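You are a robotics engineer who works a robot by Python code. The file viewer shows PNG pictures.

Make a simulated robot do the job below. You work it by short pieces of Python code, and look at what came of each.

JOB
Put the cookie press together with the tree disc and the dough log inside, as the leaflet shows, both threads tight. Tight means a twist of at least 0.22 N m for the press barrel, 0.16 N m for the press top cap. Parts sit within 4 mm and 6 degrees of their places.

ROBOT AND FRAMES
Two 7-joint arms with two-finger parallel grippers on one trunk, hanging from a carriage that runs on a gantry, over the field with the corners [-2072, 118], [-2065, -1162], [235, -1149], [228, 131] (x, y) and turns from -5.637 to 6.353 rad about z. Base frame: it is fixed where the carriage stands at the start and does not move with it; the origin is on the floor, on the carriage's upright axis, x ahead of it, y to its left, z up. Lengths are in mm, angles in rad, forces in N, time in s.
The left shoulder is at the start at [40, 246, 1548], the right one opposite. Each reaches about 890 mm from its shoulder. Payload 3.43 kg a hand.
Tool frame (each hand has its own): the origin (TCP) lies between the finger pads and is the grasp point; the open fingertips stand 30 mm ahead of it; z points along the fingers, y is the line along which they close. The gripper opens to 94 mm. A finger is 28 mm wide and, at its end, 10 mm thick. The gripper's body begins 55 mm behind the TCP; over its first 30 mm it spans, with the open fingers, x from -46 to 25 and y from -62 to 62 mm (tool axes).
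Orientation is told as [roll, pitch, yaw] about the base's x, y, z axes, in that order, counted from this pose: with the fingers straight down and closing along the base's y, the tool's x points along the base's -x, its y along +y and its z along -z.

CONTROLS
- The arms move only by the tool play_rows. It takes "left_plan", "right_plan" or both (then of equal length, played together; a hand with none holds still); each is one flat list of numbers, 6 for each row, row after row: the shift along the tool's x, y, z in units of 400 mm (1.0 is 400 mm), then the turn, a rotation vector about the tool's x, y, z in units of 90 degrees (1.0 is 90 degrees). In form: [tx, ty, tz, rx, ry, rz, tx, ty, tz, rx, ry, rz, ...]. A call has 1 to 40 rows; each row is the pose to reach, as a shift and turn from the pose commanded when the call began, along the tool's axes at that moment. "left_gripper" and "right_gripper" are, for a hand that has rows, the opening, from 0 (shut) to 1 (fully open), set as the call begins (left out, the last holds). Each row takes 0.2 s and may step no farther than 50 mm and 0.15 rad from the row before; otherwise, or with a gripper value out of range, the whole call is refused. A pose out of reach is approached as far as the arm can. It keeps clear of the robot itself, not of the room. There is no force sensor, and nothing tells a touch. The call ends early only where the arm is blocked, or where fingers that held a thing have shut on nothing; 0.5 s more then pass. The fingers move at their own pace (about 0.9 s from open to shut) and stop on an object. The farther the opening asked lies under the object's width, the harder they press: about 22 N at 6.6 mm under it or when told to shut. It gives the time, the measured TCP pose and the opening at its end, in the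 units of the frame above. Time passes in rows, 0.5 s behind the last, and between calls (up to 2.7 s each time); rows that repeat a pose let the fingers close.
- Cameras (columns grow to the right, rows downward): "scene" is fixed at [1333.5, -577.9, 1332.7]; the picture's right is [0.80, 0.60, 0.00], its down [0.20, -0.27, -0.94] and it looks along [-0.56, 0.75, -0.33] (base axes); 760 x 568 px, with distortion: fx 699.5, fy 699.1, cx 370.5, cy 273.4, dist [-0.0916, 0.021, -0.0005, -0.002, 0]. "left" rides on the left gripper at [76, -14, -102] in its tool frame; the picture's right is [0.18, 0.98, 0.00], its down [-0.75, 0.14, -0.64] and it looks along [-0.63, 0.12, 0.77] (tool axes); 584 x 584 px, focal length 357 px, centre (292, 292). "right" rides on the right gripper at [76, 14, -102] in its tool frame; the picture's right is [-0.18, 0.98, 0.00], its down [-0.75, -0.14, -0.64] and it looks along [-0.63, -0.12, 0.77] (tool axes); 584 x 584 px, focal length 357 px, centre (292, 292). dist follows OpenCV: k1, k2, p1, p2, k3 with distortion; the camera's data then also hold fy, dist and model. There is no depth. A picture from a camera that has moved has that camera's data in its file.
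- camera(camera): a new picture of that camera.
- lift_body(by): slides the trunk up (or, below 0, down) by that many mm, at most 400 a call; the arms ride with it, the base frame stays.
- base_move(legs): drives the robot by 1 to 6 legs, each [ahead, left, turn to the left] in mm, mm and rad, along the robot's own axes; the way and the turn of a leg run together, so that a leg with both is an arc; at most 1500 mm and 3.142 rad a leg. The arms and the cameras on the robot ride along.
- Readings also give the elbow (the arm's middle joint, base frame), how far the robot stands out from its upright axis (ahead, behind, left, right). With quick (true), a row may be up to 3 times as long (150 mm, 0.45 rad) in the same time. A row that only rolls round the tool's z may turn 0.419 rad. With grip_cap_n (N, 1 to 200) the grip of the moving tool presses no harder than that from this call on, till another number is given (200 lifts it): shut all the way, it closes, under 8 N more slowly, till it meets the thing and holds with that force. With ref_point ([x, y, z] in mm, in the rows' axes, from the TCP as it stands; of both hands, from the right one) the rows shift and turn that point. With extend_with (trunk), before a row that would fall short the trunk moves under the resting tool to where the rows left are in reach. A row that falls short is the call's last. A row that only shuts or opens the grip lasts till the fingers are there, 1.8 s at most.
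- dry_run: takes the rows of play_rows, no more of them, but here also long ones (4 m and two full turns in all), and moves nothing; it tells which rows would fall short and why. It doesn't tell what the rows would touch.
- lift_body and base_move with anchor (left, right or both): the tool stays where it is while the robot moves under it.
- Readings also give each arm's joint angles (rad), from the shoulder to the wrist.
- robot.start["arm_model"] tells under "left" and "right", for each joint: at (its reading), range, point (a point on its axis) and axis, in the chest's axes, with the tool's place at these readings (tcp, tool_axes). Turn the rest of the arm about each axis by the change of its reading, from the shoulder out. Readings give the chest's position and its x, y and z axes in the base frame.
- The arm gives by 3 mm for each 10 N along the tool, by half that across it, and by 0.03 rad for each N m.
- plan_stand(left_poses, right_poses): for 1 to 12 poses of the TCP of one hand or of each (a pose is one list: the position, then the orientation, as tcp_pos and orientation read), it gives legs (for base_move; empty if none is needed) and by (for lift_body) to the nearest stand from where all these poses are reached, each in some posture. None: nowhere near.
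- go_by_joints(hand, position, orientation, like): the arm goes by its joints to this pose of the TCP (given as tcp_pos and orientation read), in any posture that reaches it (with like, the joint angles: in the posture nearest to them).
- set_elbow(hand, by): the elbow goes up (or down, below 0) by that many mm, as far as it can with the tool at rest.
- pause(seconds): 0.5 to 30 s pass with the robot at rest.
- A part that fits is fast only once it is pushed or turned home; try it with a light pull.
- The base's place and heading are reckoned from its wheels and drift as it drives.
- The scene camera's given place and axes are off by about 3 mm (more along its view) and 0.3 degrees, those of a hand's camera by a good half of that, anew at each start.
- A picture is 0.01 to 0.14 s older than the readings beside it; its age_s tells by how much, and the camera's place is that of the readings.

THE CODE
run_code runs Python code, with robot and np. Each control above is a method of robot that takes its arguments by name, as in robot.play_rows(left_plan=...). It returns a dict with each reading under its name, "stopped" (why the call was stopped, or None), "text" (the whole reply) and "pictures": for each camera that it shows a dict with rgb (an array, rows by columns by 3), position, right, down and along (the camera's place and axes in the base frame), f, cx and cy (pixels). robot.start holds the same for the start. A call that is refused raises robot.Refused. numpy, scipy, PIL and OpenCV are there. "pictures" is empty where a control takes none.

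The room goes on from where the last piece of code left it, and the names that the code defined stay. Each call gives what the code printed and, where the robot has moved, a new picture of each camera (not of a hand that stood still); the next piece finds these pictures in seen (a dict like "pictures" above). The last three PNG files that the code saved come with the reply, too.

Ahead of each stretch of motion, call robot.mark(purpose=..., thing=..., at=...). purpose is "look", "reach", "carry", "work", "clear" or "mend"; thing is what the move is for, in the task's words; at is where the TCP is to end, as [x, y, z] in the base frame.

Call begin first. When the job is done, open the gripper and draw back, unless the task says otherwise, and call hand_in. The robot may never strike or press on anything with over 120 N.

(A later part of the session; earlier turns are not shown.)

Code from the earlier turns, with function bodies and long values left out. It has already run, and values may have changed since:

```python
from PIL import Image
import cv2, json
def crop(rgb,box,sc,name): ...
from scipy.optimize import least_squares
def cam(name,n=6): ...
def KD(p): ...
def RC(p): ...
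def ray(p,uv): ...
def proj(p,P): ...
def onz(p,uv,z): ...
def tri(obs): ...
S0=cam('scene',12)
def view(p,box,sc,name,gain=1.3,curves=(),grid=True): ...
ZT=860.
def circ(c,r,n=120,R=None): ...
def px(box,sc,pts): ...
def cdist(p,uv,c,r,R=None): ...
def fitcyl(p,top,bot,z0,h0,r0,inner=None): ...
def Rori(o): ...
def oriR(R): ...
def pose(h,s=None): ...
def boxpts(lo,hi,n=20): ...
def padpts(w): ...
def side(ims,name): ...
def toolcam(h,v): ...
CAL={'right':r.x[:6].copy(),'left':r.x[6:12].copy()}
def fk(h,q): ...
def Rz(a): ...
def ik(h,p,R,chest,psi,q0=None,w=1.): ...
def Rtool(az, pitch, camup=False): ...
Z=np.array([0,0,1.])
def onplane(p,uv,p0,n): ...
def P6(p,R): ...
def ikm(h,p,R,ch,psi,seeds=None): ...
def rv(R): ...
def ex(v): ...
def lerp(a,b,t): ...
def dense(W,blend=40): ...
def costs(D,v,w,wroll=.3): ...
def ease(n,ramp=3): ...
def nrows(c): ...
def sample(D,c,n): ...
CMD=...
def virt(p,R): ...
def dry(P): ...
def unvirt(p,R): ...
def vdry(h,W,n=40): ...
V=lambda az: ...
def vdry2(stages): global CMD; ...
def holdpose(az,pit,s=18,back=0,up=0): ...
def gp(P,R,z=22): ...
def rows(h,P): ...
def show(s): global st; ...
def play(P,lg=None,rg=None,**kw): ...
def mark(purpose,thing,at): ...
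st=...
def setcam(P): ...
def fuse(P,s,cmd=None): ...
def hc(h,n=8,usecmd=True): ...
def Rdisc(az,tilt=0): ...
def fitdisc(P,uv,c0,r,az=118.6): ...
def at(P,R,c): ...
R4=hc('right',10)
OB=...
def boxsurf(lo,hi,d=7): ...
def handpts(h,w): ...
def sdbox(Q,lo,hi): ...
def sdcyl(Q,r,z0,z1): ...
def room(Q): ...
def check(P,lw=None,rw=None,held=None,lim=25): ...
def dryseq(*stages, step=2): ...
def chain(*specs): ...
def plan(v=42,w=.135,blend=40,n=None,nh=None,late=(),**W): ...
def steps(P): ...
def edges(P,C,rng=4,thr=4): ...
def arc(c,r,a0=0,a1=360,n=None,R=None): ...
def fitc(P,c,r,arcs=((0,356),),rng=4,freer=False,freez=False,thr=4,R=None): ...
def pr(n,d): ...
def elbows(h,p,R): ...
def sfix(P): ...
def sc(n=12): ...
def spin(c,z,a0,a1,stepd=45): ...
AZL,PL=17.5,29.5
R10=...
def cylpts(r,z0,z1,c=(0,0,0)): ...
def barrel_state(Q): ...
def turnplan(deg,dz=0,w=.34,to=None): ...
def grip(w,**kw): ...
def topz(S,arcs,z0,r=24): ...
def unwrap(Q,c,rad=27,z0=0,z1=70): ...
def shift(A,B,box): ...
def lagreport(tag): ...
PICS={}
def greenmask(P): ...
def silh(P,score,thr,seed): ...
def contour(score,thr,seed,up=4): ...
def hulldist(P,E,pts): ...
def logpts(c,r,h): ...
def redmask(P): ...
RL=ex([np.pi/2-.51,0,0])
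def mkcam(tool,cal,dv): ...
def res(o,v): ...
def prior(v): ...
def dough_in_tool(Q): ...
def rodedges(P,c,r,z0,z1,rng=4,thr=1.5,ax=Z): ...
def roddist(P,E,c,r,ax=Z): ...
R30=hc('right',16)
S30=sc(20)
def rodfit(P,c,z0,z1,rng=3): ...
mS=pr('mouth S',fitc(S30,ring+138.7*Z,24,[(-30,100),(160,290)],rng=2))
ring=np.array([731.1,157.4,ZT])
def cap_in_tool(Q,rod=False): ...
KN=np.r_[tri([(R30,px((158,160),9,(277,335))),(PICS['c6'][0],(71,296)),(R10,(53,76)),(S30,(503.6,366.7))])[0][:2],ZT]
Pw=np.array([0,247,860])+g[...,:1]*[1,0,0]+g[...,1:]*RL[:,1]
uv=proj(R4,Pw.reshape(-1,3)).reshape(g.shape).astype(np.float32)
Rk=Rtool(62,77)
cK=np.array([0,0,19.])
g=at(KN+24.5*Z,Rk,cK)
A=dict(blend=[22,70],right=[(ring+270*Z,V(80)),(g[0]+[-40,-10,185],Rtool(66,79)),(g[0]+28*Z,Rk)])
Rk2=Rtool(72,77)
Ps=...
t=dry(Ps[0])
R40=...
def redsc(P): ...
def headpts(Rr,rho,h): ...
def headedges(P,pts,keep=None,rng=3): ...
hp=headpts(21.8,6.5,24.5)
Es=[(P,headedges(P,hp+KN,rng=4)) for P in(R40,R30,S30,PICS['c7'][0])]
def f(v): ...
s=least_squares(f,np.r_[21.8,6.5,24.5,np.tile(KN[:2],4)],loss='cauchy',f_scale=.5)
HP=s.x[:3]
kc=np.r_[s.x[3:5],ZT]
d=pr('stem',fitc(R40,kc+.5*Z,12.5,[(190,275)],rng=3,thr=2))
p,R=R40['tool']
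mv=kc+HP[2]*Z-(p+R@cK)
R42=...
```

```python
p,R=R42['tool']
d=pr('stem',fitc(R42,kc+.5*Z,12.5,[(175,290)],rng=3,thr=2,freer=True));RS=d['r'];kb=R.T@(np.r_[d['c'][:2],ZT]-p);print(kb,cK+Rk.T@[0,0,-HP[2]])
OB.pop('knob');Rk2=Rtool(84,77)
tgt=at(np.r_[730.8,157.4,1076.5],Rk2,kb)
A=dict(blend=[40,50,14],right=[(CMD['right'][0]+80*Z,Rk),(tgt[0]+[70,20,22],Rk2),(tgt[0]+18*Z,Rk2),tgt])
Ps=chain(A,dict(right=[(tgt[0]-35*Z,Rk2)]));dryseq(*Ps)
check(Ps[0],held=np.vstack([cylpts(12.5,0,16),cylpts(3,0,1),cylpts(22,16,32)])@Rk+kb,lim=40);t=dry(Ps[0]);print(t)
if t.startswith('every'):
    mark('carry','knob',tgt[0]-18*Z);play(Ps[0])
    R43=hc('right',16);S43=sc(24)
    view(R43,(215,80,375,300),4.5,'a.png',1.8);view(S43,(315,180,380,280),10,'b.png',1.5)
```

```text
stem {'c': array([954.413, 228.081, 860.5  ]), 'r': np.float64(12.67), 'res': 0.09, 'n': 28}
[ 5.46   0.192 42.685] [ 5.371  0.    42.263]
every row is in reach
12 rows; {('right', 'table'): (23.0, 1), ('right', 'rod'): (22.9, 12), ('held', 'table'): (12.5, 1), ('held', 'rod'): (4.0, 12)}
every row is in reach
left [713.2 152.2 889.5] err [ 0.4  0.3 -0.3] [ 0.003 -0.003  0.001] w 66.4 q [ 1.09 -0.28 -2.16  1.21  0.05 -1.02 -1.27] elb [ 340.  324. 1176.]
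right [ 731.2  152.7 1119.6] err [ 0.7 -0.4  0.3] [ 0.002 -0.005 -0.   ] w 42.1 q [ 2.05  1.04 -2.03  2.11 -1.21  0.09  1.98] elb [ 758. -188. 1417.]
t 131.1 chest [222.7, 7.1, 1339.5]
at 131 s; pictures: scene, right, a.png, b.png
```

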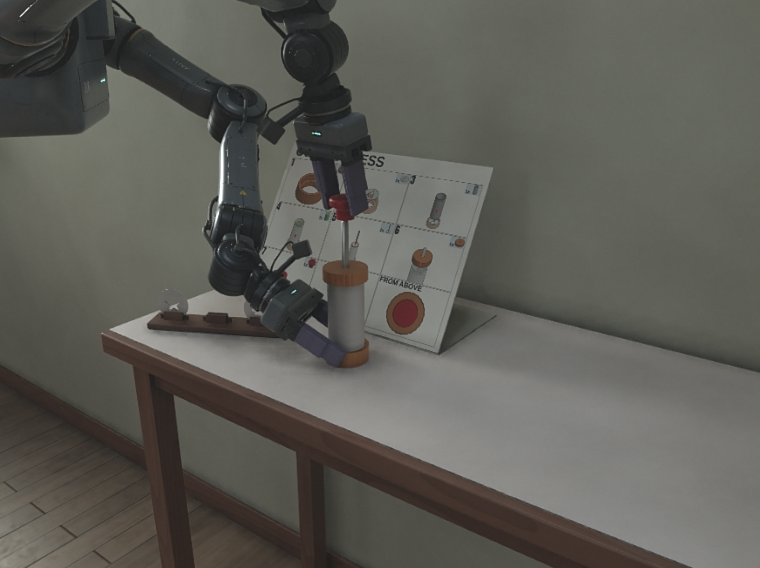

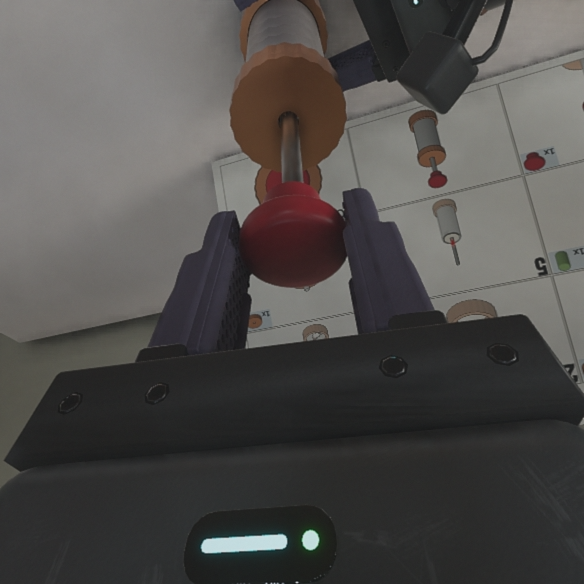

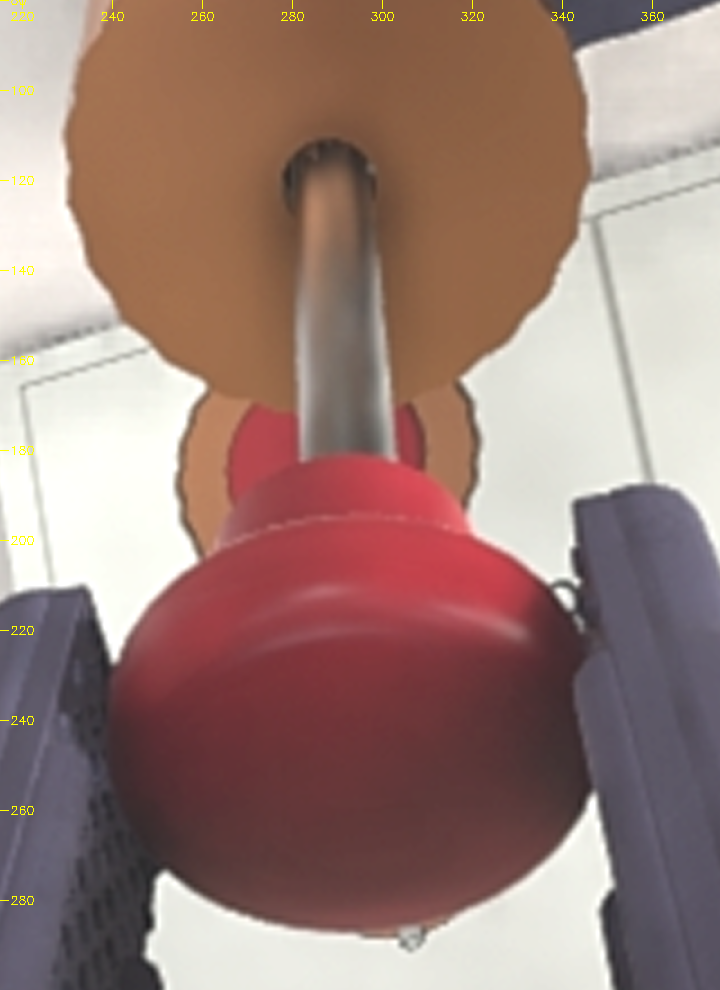

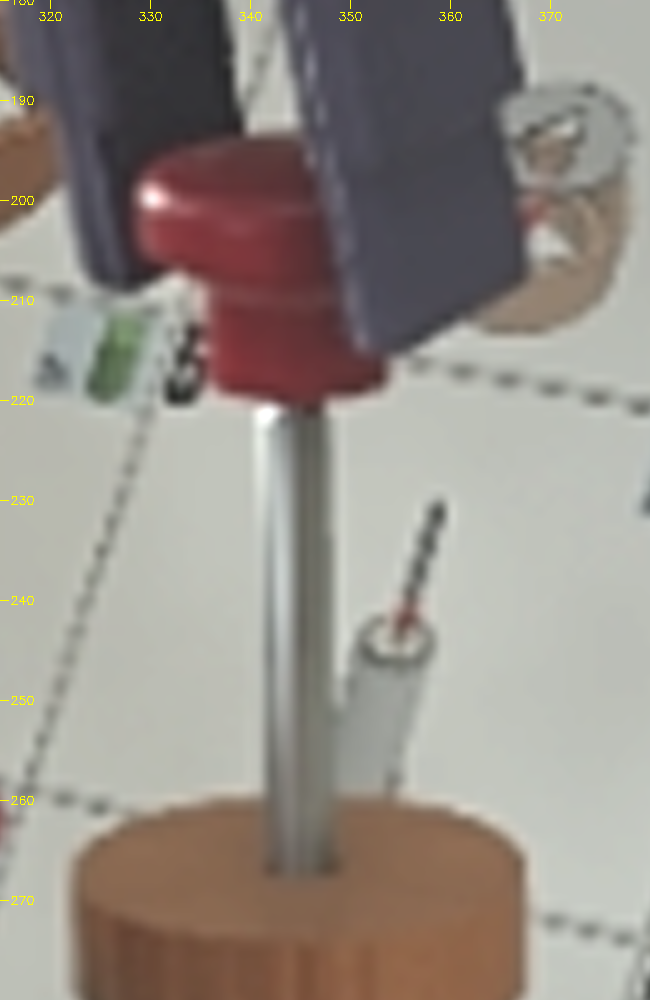

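```python
p,R=R43['tool'];kw=p+R@kb
Es=rodedges(R43,np.r_[kw[:2],0],5,1035,1060,3,3);a1=np.cross(kw-R43['position'],Z);a1/=np.linalg.norm(a1)
def latof(P,E,c,a): 
    return (onplane(P,E,c,np.cross(a,Z))-c)@a
e=[np.median(latof(R43,E,kw,a1)) for E in Es];print('hand',a1,e,np.mean(e));x1=np.mean(e)
c=mS['c'];a2=np.cross(c-S43['position'],Z);a2/=np.linalg.norm(a2)
er=[np.median(latof(S43,E,c,a2)) for E in rodedges(S43,np.r_[c[:2],0],5,1050,1069,2,2)]
es=[np.median(latof(S43,E,c,a2)) for E in rodedges(S43,np.r_[c[:2],0],12.7,1077.3,1080,2,2)];print('scene',a2,er,es)
er2=[np.median(latof(S43,E,c,a2)) for E in rodedges(S43,np.r_[c[:2],0],5,1008,1014,2,2)];print('rod at cap',er2)
o=pr('cap',fitc(R43,ring+144.3*Z,32.15,[(-10,55),(115,200)],rng=3));print(o['c']-kw)
print(shift(R42,R43,(268,186,316,205)))
print(S43['rgb'][228:236,338:352].mean((0,2)).round())
```

```text
hand [ 0.97  -0.243  0.   ] [np.float64(-5.979530709776691), np.float64(4.076413777538137)] -0.9515584661192773
scene [ 0.773  0.634 -0.   ] [np.float64(-3.448917242327521), np.float64(5.282096088914175)] [np.float64(-13.400776791330236), np.float64(13.542672731054381)]
rod at cap [np.float64(-2.9936559804168326), np.float64(4.139840243141135)]
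cap {'c': array([ 730.383,  158.189, 1004.3  ]), 'r': np.float64(32.15), 'res': 0.31, 'n': 37}
[ -0.47    0.926 -72.905]
Traceback (most recent call last):
  File "code81", line 12, in <module>
    print(shift(R42,R43,(268,186,316,205)))
          ~~~~~^^^^^^^^^^^^^^^^^^^^^^^^^^^
  File "code45", line 8, in shift
    return cv2.findTransformECC(f(A),f(B),np.eye(2,3,dtype=np.float32),cv2.MOTION_TRANSLATION)[1][:,2]
           ~~~~~~~~~~~~~~~~~~~~^^^^^^^^^^^^^^^^^^^^^^^^^^^^^^^^^^^^^^^^^^^^^^^^^^^^^^^^^^^^^^^
cv2.error: OpenCV(4.12.0) /io/opencv/modules/video/src/ecc.cpp:589: error: (-7:Iterations do not converge) The algorithm stopped before its convergence. The correlation is going to be minimized. Images may be uncorrelated or non-overlapped in function 'findTransformECC'
at 131 s; pictures: none, as the robot has not moved
```

```python
p,R=CMD['right'];c=np.array([-.75,.8,0])
play({'right':[(p+c-1*Z,R),(p+c-3.5*Z,R),(p+c-6.5*Z,R),(p+c-9.5*Z,R)]})
def knob_report(tag):
    Q=hc('right',10,False);Sq=sc(16);PICS[tag]=(Q,Sq);p,R=Q['tool']
    print('tool-cmd',p-CMD['right'][0],'knob bottom by hand',p+R@kb)
    tc=toolcam('right',CAL['right']);tc['rgb']=Q['rgb']
    view(tc,(225,150,365,300),5,'/tmp/1.bmp',1.8,[(arc([0,0,.5],RS,175,290))@Rk+kb,(arc([0,0,HP[2]+6.2],HP[0]-2.6,0,110))@Rk+kb]);view(Sq,(315,185,380,280),8,'/tmp/2.bmp',1.5);side(['/tmp/1.bmp','/tmp/2.bmp'],'a.png')
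knob_report('k1')
```

```text
left [713.2 152.2 889.5] err [ 0.4  0.3 -0.3] [ 0.002 -0.004  0.001] w 66.4 q [ 1.09 -0.28 -2.16  1.21  0.05 -1.02 -1.27] elb [ 340.  324. 1176.]
right [ 730.2  153.7 1109.4] err [ 0.4 -0.2 -0.4] [-0.    -0.005 -0.   ] w 42.1 q [ 2.02  1.04 -2.03  2.1  -1.19  0.07  1.98] elb [ 758. -186. 1415.]
t 132.1 chest [222.7, 7.1, 1339.5]
tool-cmd [0.613 0.247 0.818] knob bottom by hand [ 730.857  158.432 1067.818]
at 132 s; pictures: scene, right, a.png
```

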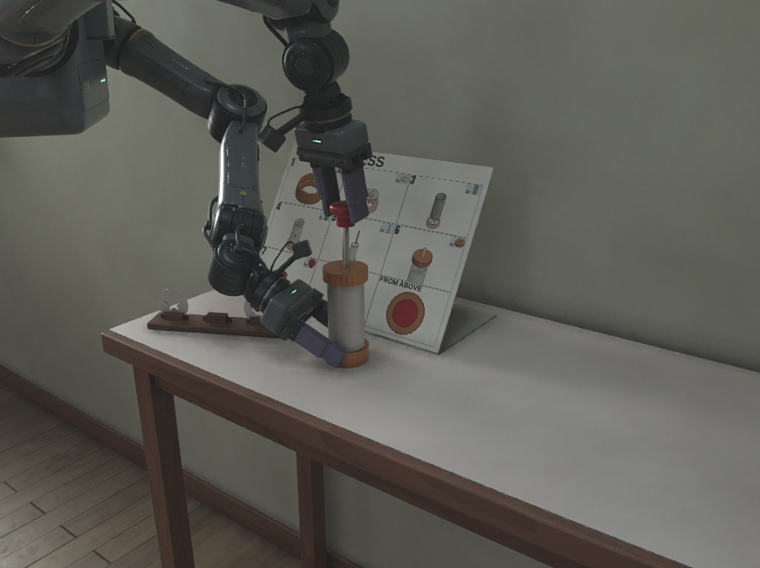

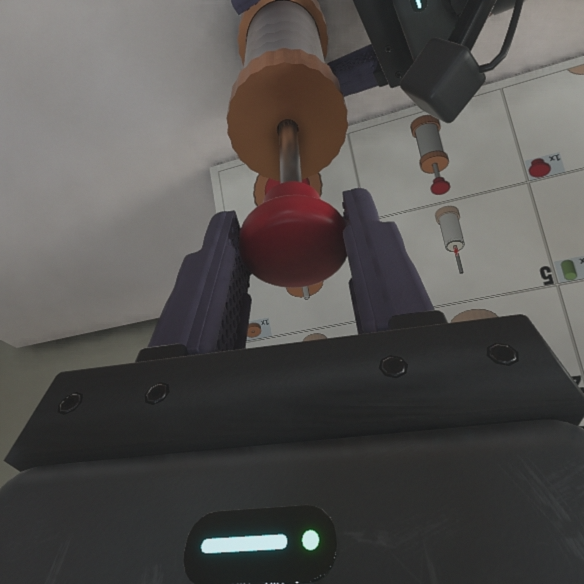

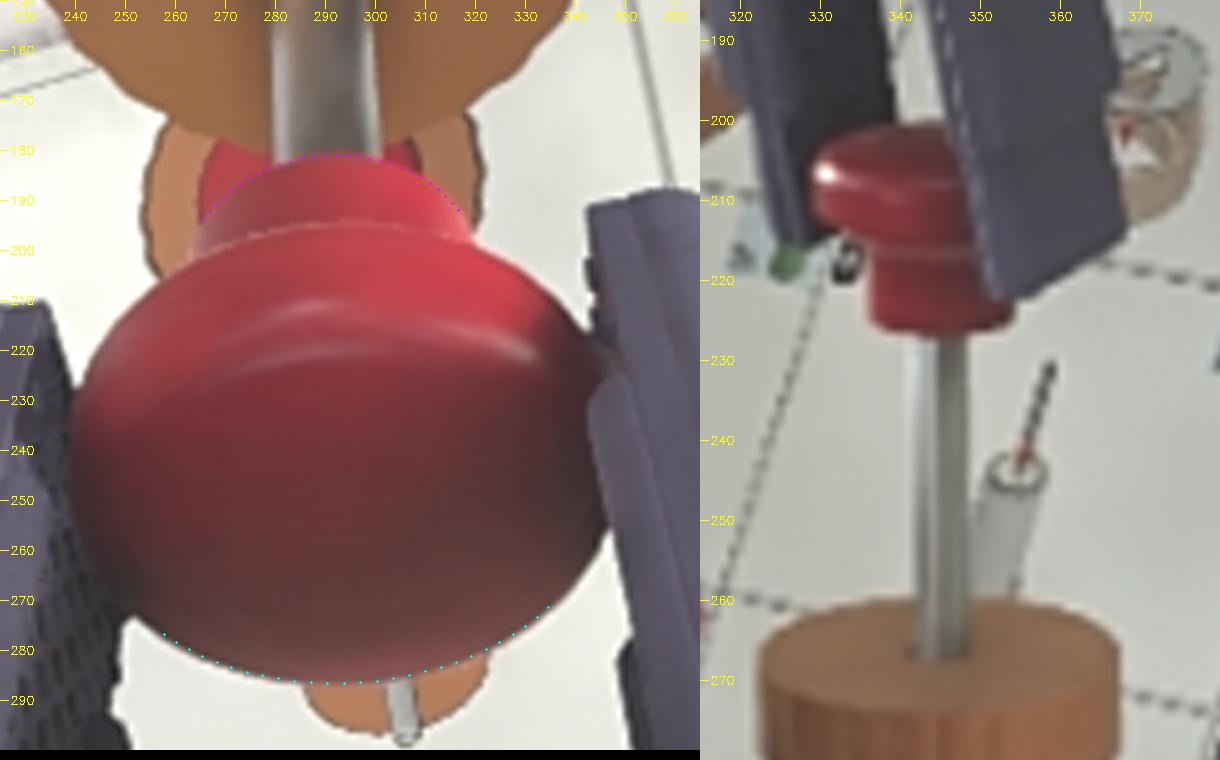

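```python
p,R=CMD['right'];mark('work','knob',p-9.5*Z)
play({'right':[(p-k*Z,R) for k in(3,6,9,12,14.5,16)]});knob_report('k2')
```

```text
left [713.3 152.3 889.6] err [ 0.5  0.4 -0.2] [-0.    -0.002  0.003] w 66.4 q [ 1.08 -0.28 -2.16  1.21  0.05 -1.02 -1.26] elb [ 343.  323. 1173.]
right [ 731.5  154.5 1101.6] err [1.7 0.6 7.8] [ 0.009 -0.009  0.   ] w 42.1 q [ 2.02  1.04 -2.06  2.11 -1.16  0.05  1.98] elb [ 760. -189. 1411.]
t 133.6 chest [223.3, 7.1, 1340.1]
tool-cmd [0.974 1.261 8.458] knob bottom by hand [ 731.355  159.805 1059.498]
at 134 s; pictures: scene, right, a.png
```

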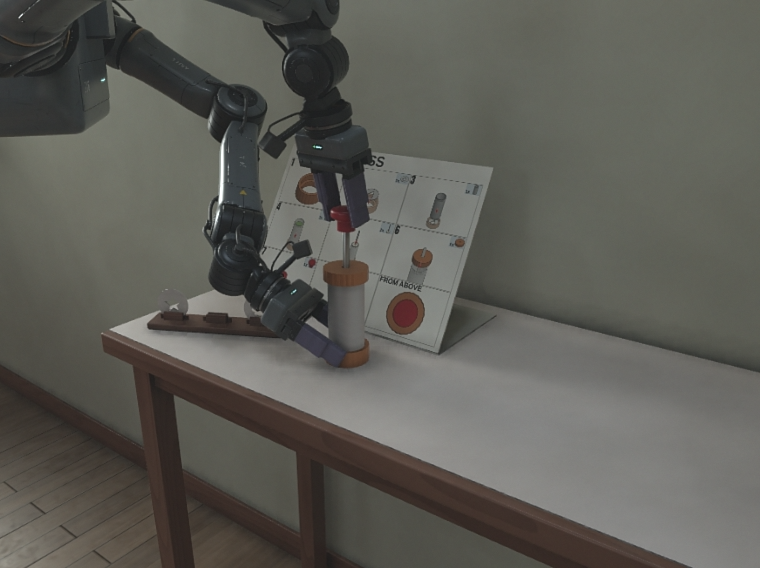

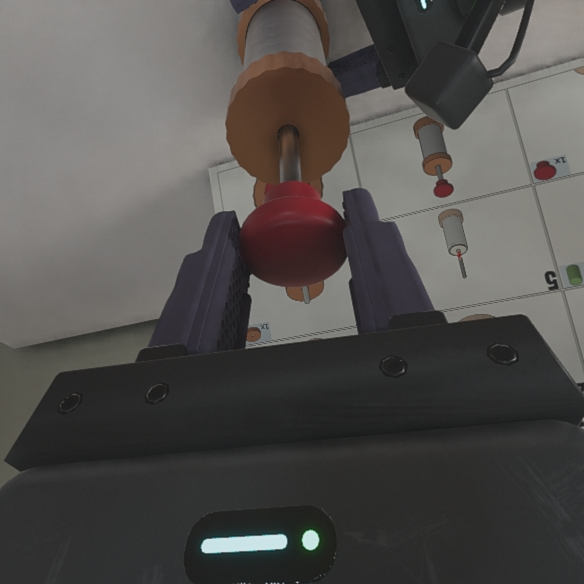

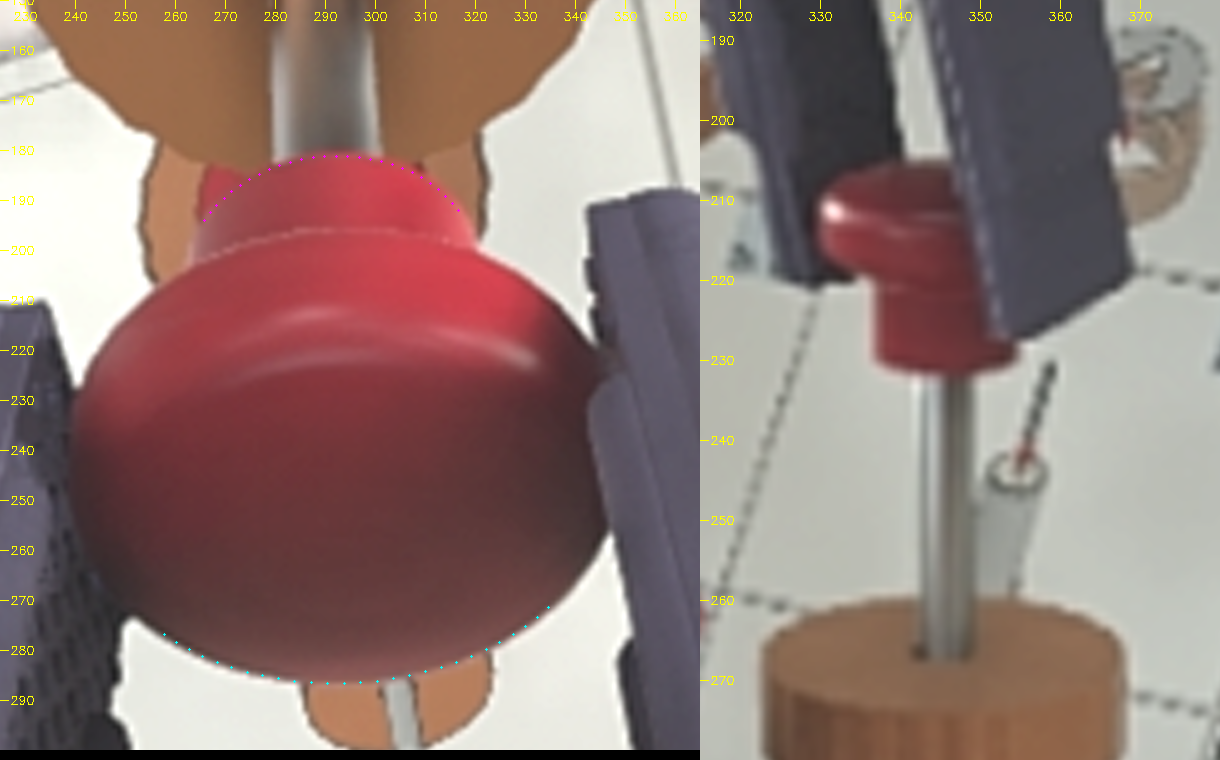

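```python
p,R=CMD['right'];pk=p.copy();mark('work','knob',p+28*Z)
play({'right':[(p+np.array([-.2,-.3,0])*min(1,k/8)+k*Z,R) for k in(3,7,12,18,24,28)]});knob_report('k3')
```

```text
left [713.2 152.2 889.5] err [ 0.4  0.3 -0.3] [ 0.002 -0.002 -0.001] w 66.4 q [ 1.09 -0.28 -2.16  1.21  0.05 -1.02 -1.27] elb [ 341.  320. 1176.]
right [ 730.3  154.7 1121.8] err [ 0.7  1.1 -0. ] [-0.004 -0.004  0.001] w 42.1 q [ 2.05  1.04 -2.03  2.11 -1.21  0.09  1.99] elb [ 756. -184. 1417.]
t 135.1 chest [222.8, 7.1, 1339.8]
tool-cmd [0.613 1.209 0.095] knob bottom by hand [ 730.697  158.926 1079.079]
at 135 s; pictures: scene, right, a.png
```

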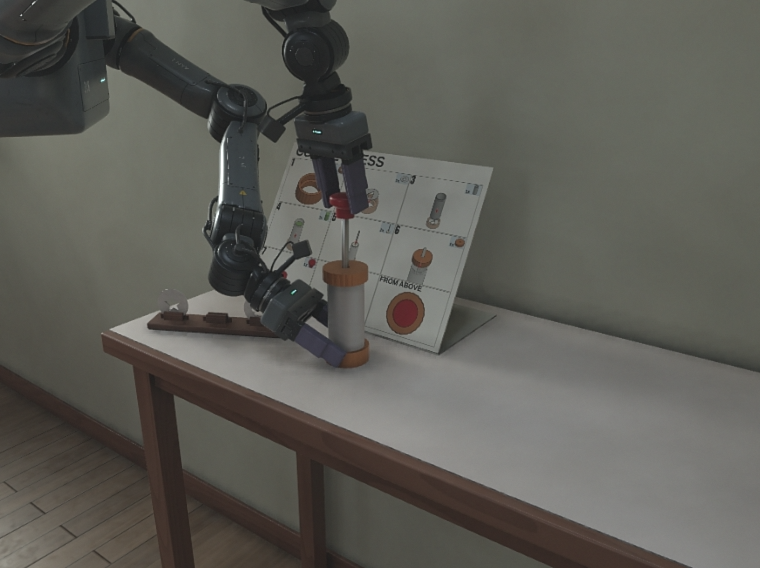

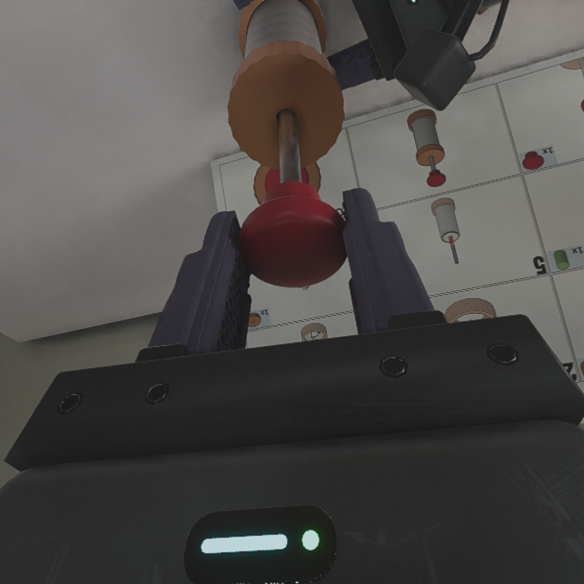

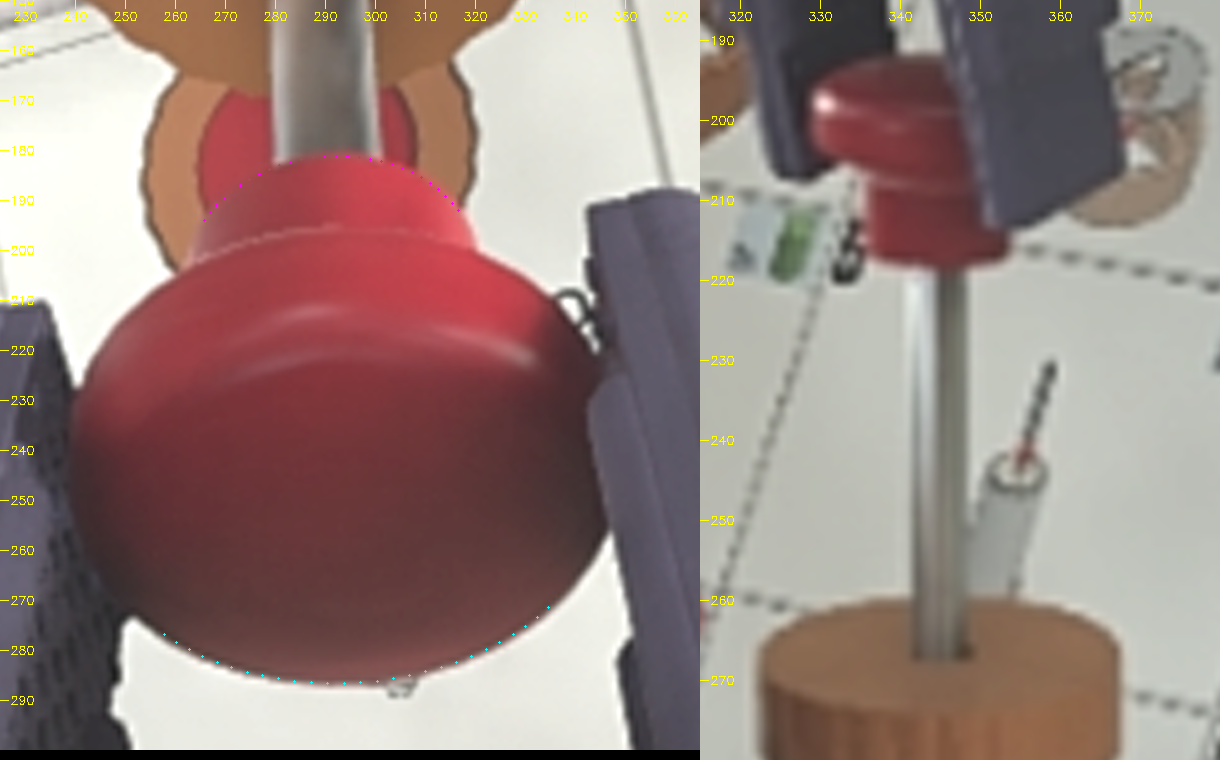

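```python
p,R=CMD['right'];mark('carry','plunger',p-21*Z)
play(plan(v=9,right=[(p+[0,-.5,-21],R)]));knob_report('k4')
mark('clear','knob',CMD['right'][0]);grip(70);knob_report('k5')
Q,Sq=PICS['k5'];p,R=Q['tool']
o=pr('cap',fitc(Q,ring+144.3*Z,32.15,[(-20,30),(140,200)],rng=3))
d=pr('stem',fitc(Q,np.r_[o['c'][:2],1060.5],RS,[(200,310)],rng=3,thr=2))
hp=headpts(*HP);E=headedges(Q,hp+np.r_[o['c'][:2],1060],rng=3);print('head',least_squares(lambda v:hulldist(Q,E,hp+np.r_[v,1060]),o['c'][:2],loss='cauchy',f_scale=.5).x)
E=headedges(Sq,hp+np.r_[mS['c'][:2],1060],rng=2);print('head in scene (lateral, z)',least_squares(lambda v:hulldist(Sq,E,hp+np.r_[mS['c'][:2],v[1]]+a2*v[0]),[0,1060],loss='cauchy',f_scale=.3).x)
```

```text
left [713.2 152.2 889.5] err [ 0.4  0.3 -0.3] [ 0.002 -0.002 -0.001] w 66.4 q [ 1.08 -0.28 -2.16  1.21  0.05 -1.02 -1.27] elb [ 342.  321. 1177.]
right [ 729.7  152.8 1103. ] err [ 0.1 -0.3  2.2] [-0.001 -0.007 -0.002] w 42.1 q [ 2.01  1.04 -2.04  2.11 -1.18  0.05  1.98] elb [ 760. -184. 1411.]
t 136.4 chest [222.9, 7.1, 1339.9]
tool-cmd [-0.062 -0.048  2.104] knob bottom by hand [ 730.082  157.299 1060.101]
left [713.2 152.2 889.5] err [ 0.4  0.3 -0.3] [ 0.002 -0.002  0.001] w 66.4 q [ 1.08 -0.28 -2.16  1.21  0.05 -1.02 -1.27] elb [ 342.  321. 1177.]
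right [ 729.8  153.5 1100.7] err [ 0.2  0.4 -0.1] [-0.001 -0.007 -0.002] w 70.1 q [ 2.    1.04 -2.04  2.1  -1.18  0.04  1.98] elb [ 758. -187. 1409.]
t 137.4 chest [222.8, 7.1, 1339.8]
tool-cmd [-0.124  0.755  0.038] knob bottom by hand [ 729.971  158.1   1058.035]
cap {'c': array([ 730.797,  158.276, 1004.3  ]), 'r': np.float64(32.15), 'res': 0.49, 'n': 26}
stem {'c': array([ 729.467,  156.668, 1060.5  ]), 'r': np.float64(12.67), 'res': 0.09, 'n': 26}
head [729.938 157.302]
head in scene (lateral, z) [  -1.113 1059.579]
at 137 s; pictures: scene, right, a.png
```

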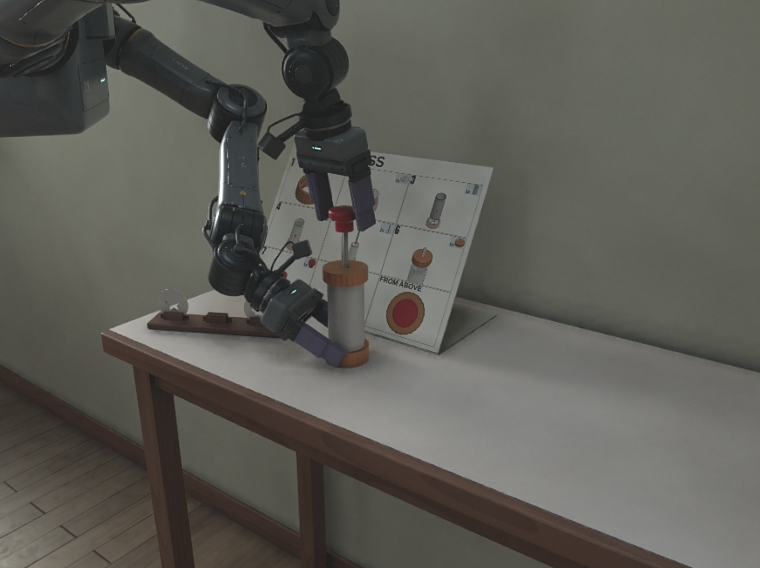

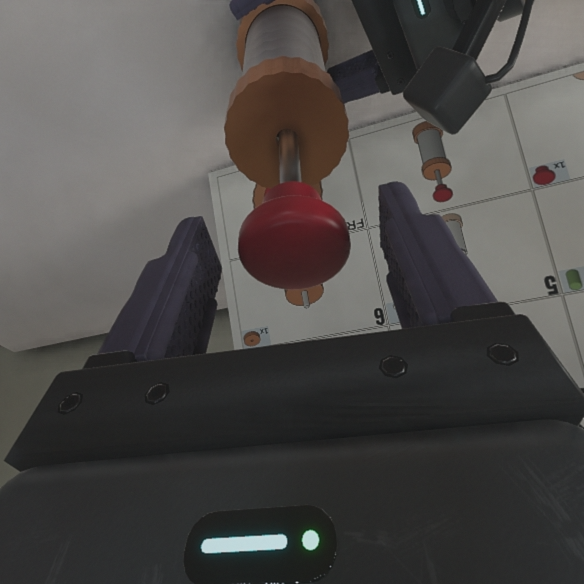

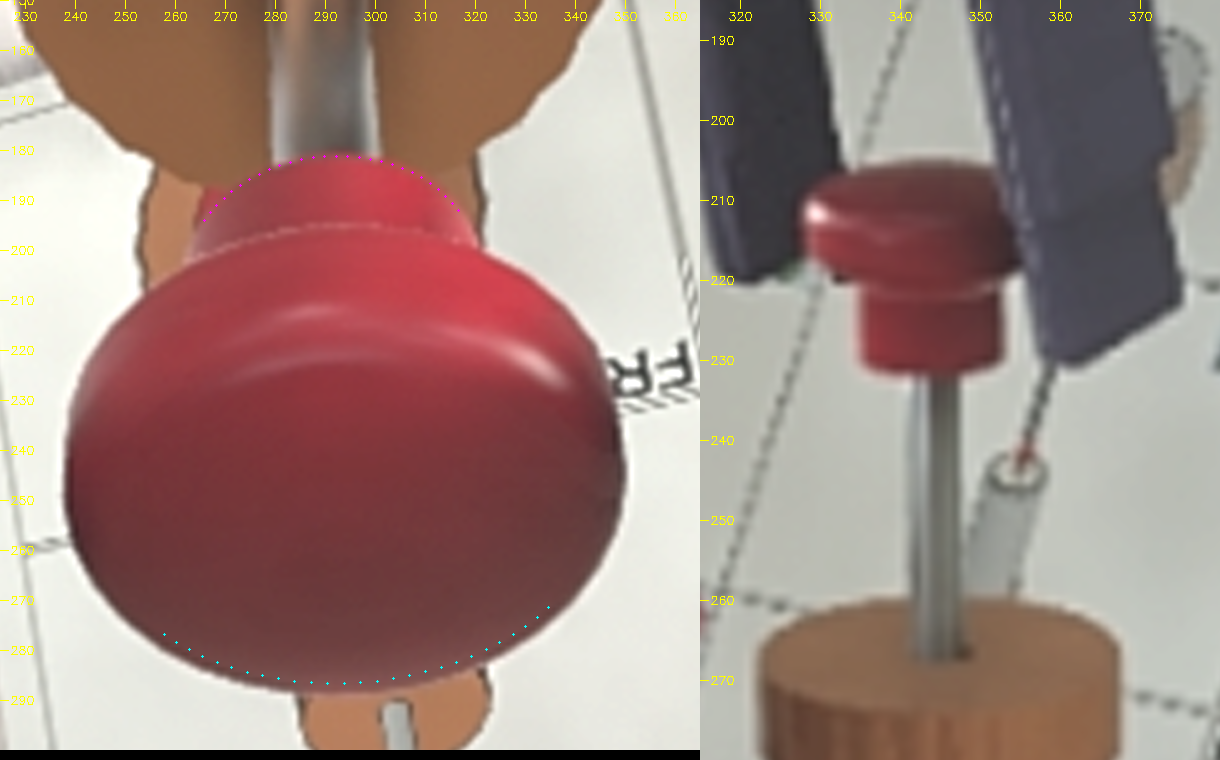

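```python
OB['knob']=[ring+200*Z,22,33];p,R=CMD['right']
A=dict(v=32,blend=30,right=[(p+[3,-3,50],R),(p+[110,-110,70],R)],left=[holdpose(AZL,PL,back=35,up=55),holdpose(15,30,back=115,up=105)])
P=plan(**A);check(P,lw=90,lim=25);t=dry(P);print(t)
if t.startswith('every'):
    mark('clear','cookie press',P['left'][-1][0])
    play({'left':[CMD['left']]},lg=90)
    if st['left_grip_width']>85:
        play(plan(**A),rg=94)
SF=sc(24);LF=hc('left',10)
view(SF,(290,190,410,380),5.5,'a.png',1.5)
view(S0,(130,130,520,380),1.7,'/tmp/1.bmp',1.5);view(SF,(130,130,520,380),1.7,'/tmp/2.bmp',1.5);side(['/tmp/1.bmp','/tmp/2.bmp'],'b.png')
for n,b in(('rack',(140,322,290,345)),('leaflet',(410,160,500,300))):
    try:print(n,shift(S0,SF,b))
    except Exception as e:print(n,'no match')
```

```text
9 rows; {('left', 'table'): (9.2, 1), ('left', 'discs'): (16.0, 1), ('left', 'ring'): (10.6, 1), ('left', 'barrel'): (17.0, 1), ('right', 'knob'): (12.6, 1)}
every row is in reach
left [713.3 152.2 889.5] err [ 0.5  0.3 -0.3] [ 0.002 -0.002  0.001] w 90.1 q [ 1.08 -0.28 -2.16  1.21  0.05 -1.02 -1.27] elb [ 342.  321. 1177.]
right [ 730.   153.6 1101. ] err [0.4 0.5 0.2] [-0.001 -0.007 -0.002] w 70.1 q [ 2.    1.04 -2.04  2.1  -1.18  0.04  1.98] elb [ 758. -187. 1409.]
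t 138.4 chest [222.8, 7.2, 1339.8]
left [602.4 123.8 997.1] err [-0.2  0.8  2. ] [-0.002 -0.005  0.001] w 90.1 q [ 1.22 -0.07 -2.05  1.87 -0.03 -1.39 -1.29] elb [ 317.  398. 1213.]
right [ 838.4   44.1 1171.2] err [-1.2  1.   0.4] [ 0.002 -0.002 -0.002] w 93.9 q [ 2.24  1.34 -2.06  1.91 -1.45  0.21  1.5 ] elb [ 730. -284. 1393.]
t 140.7 chest [222.4, 5.8, 1341.7]
rack [-0.146  0.067]
leaflet [ 0.005 -0.002]
at 141 s; pictures: scene, right, left, a.png, b.png
```

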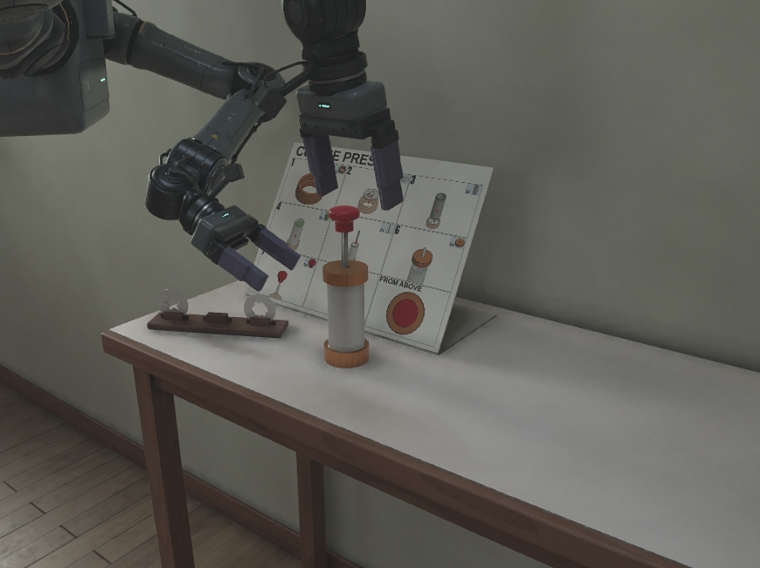

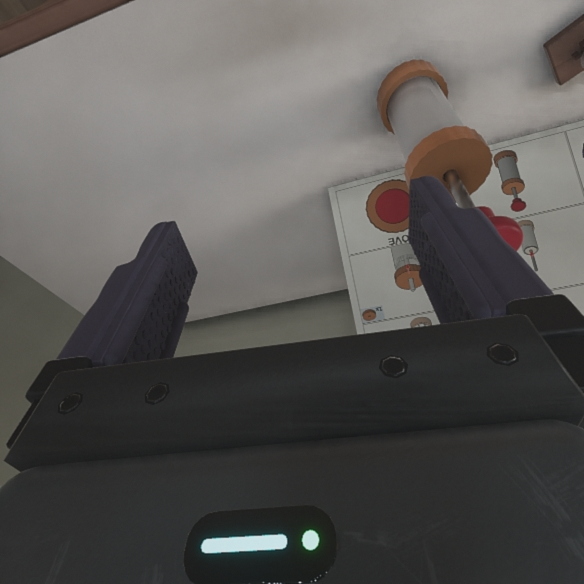

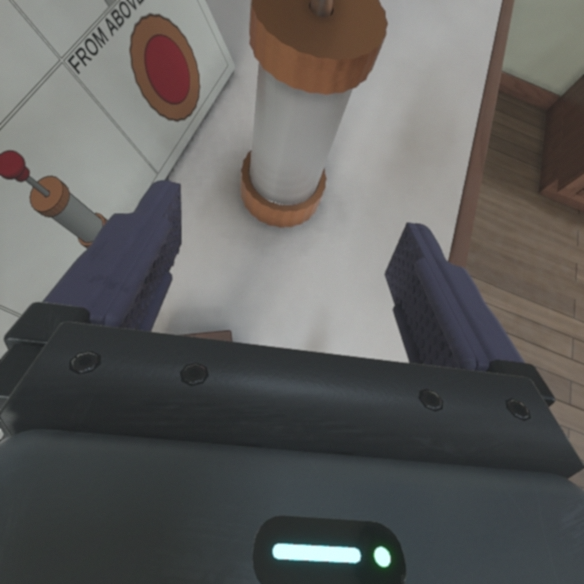

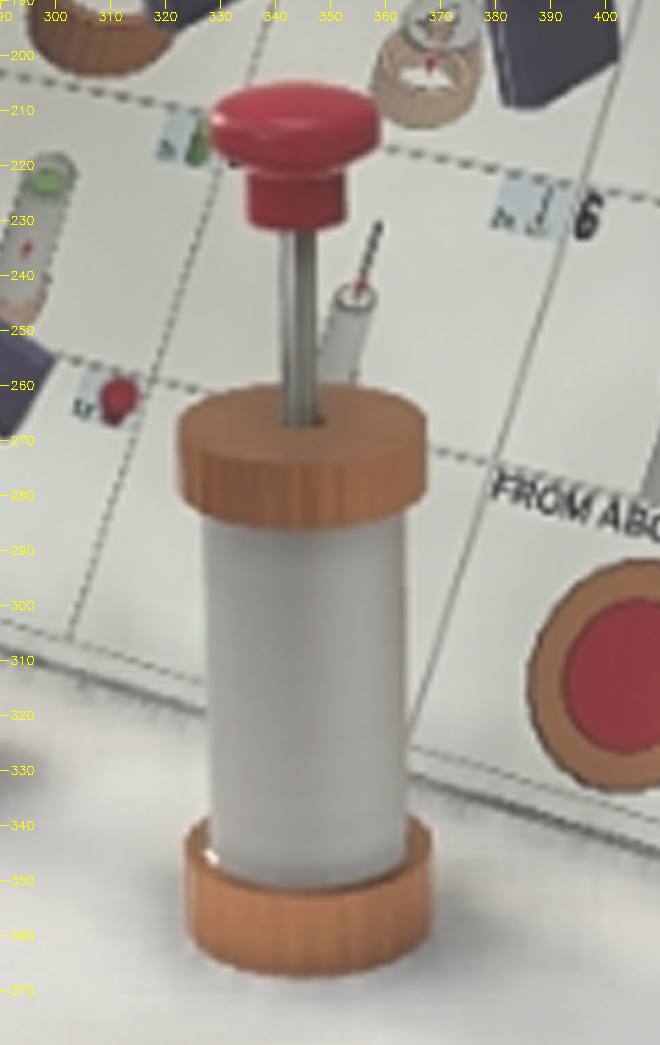

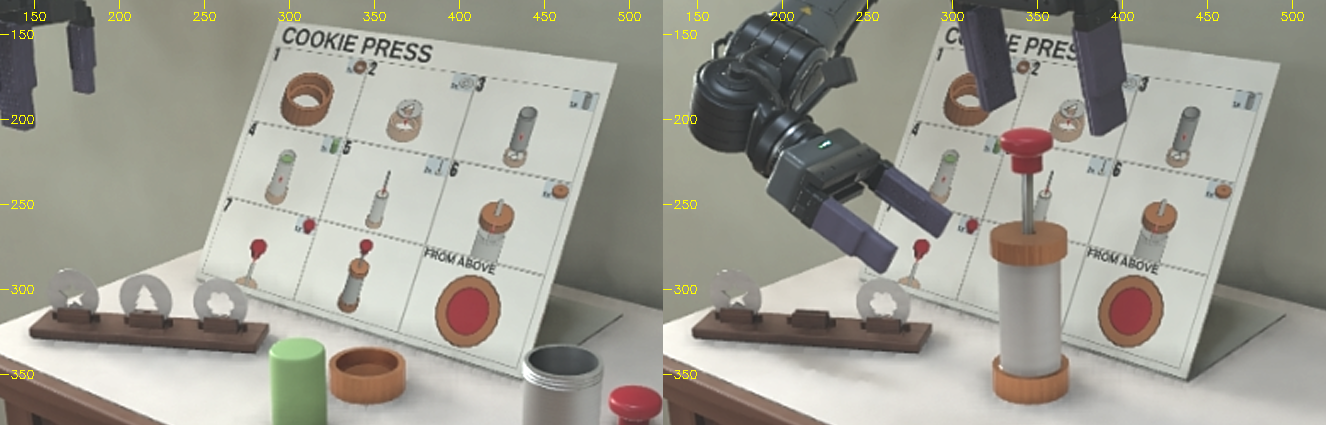

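Request:
hand_in()

```text
Handed in.
```

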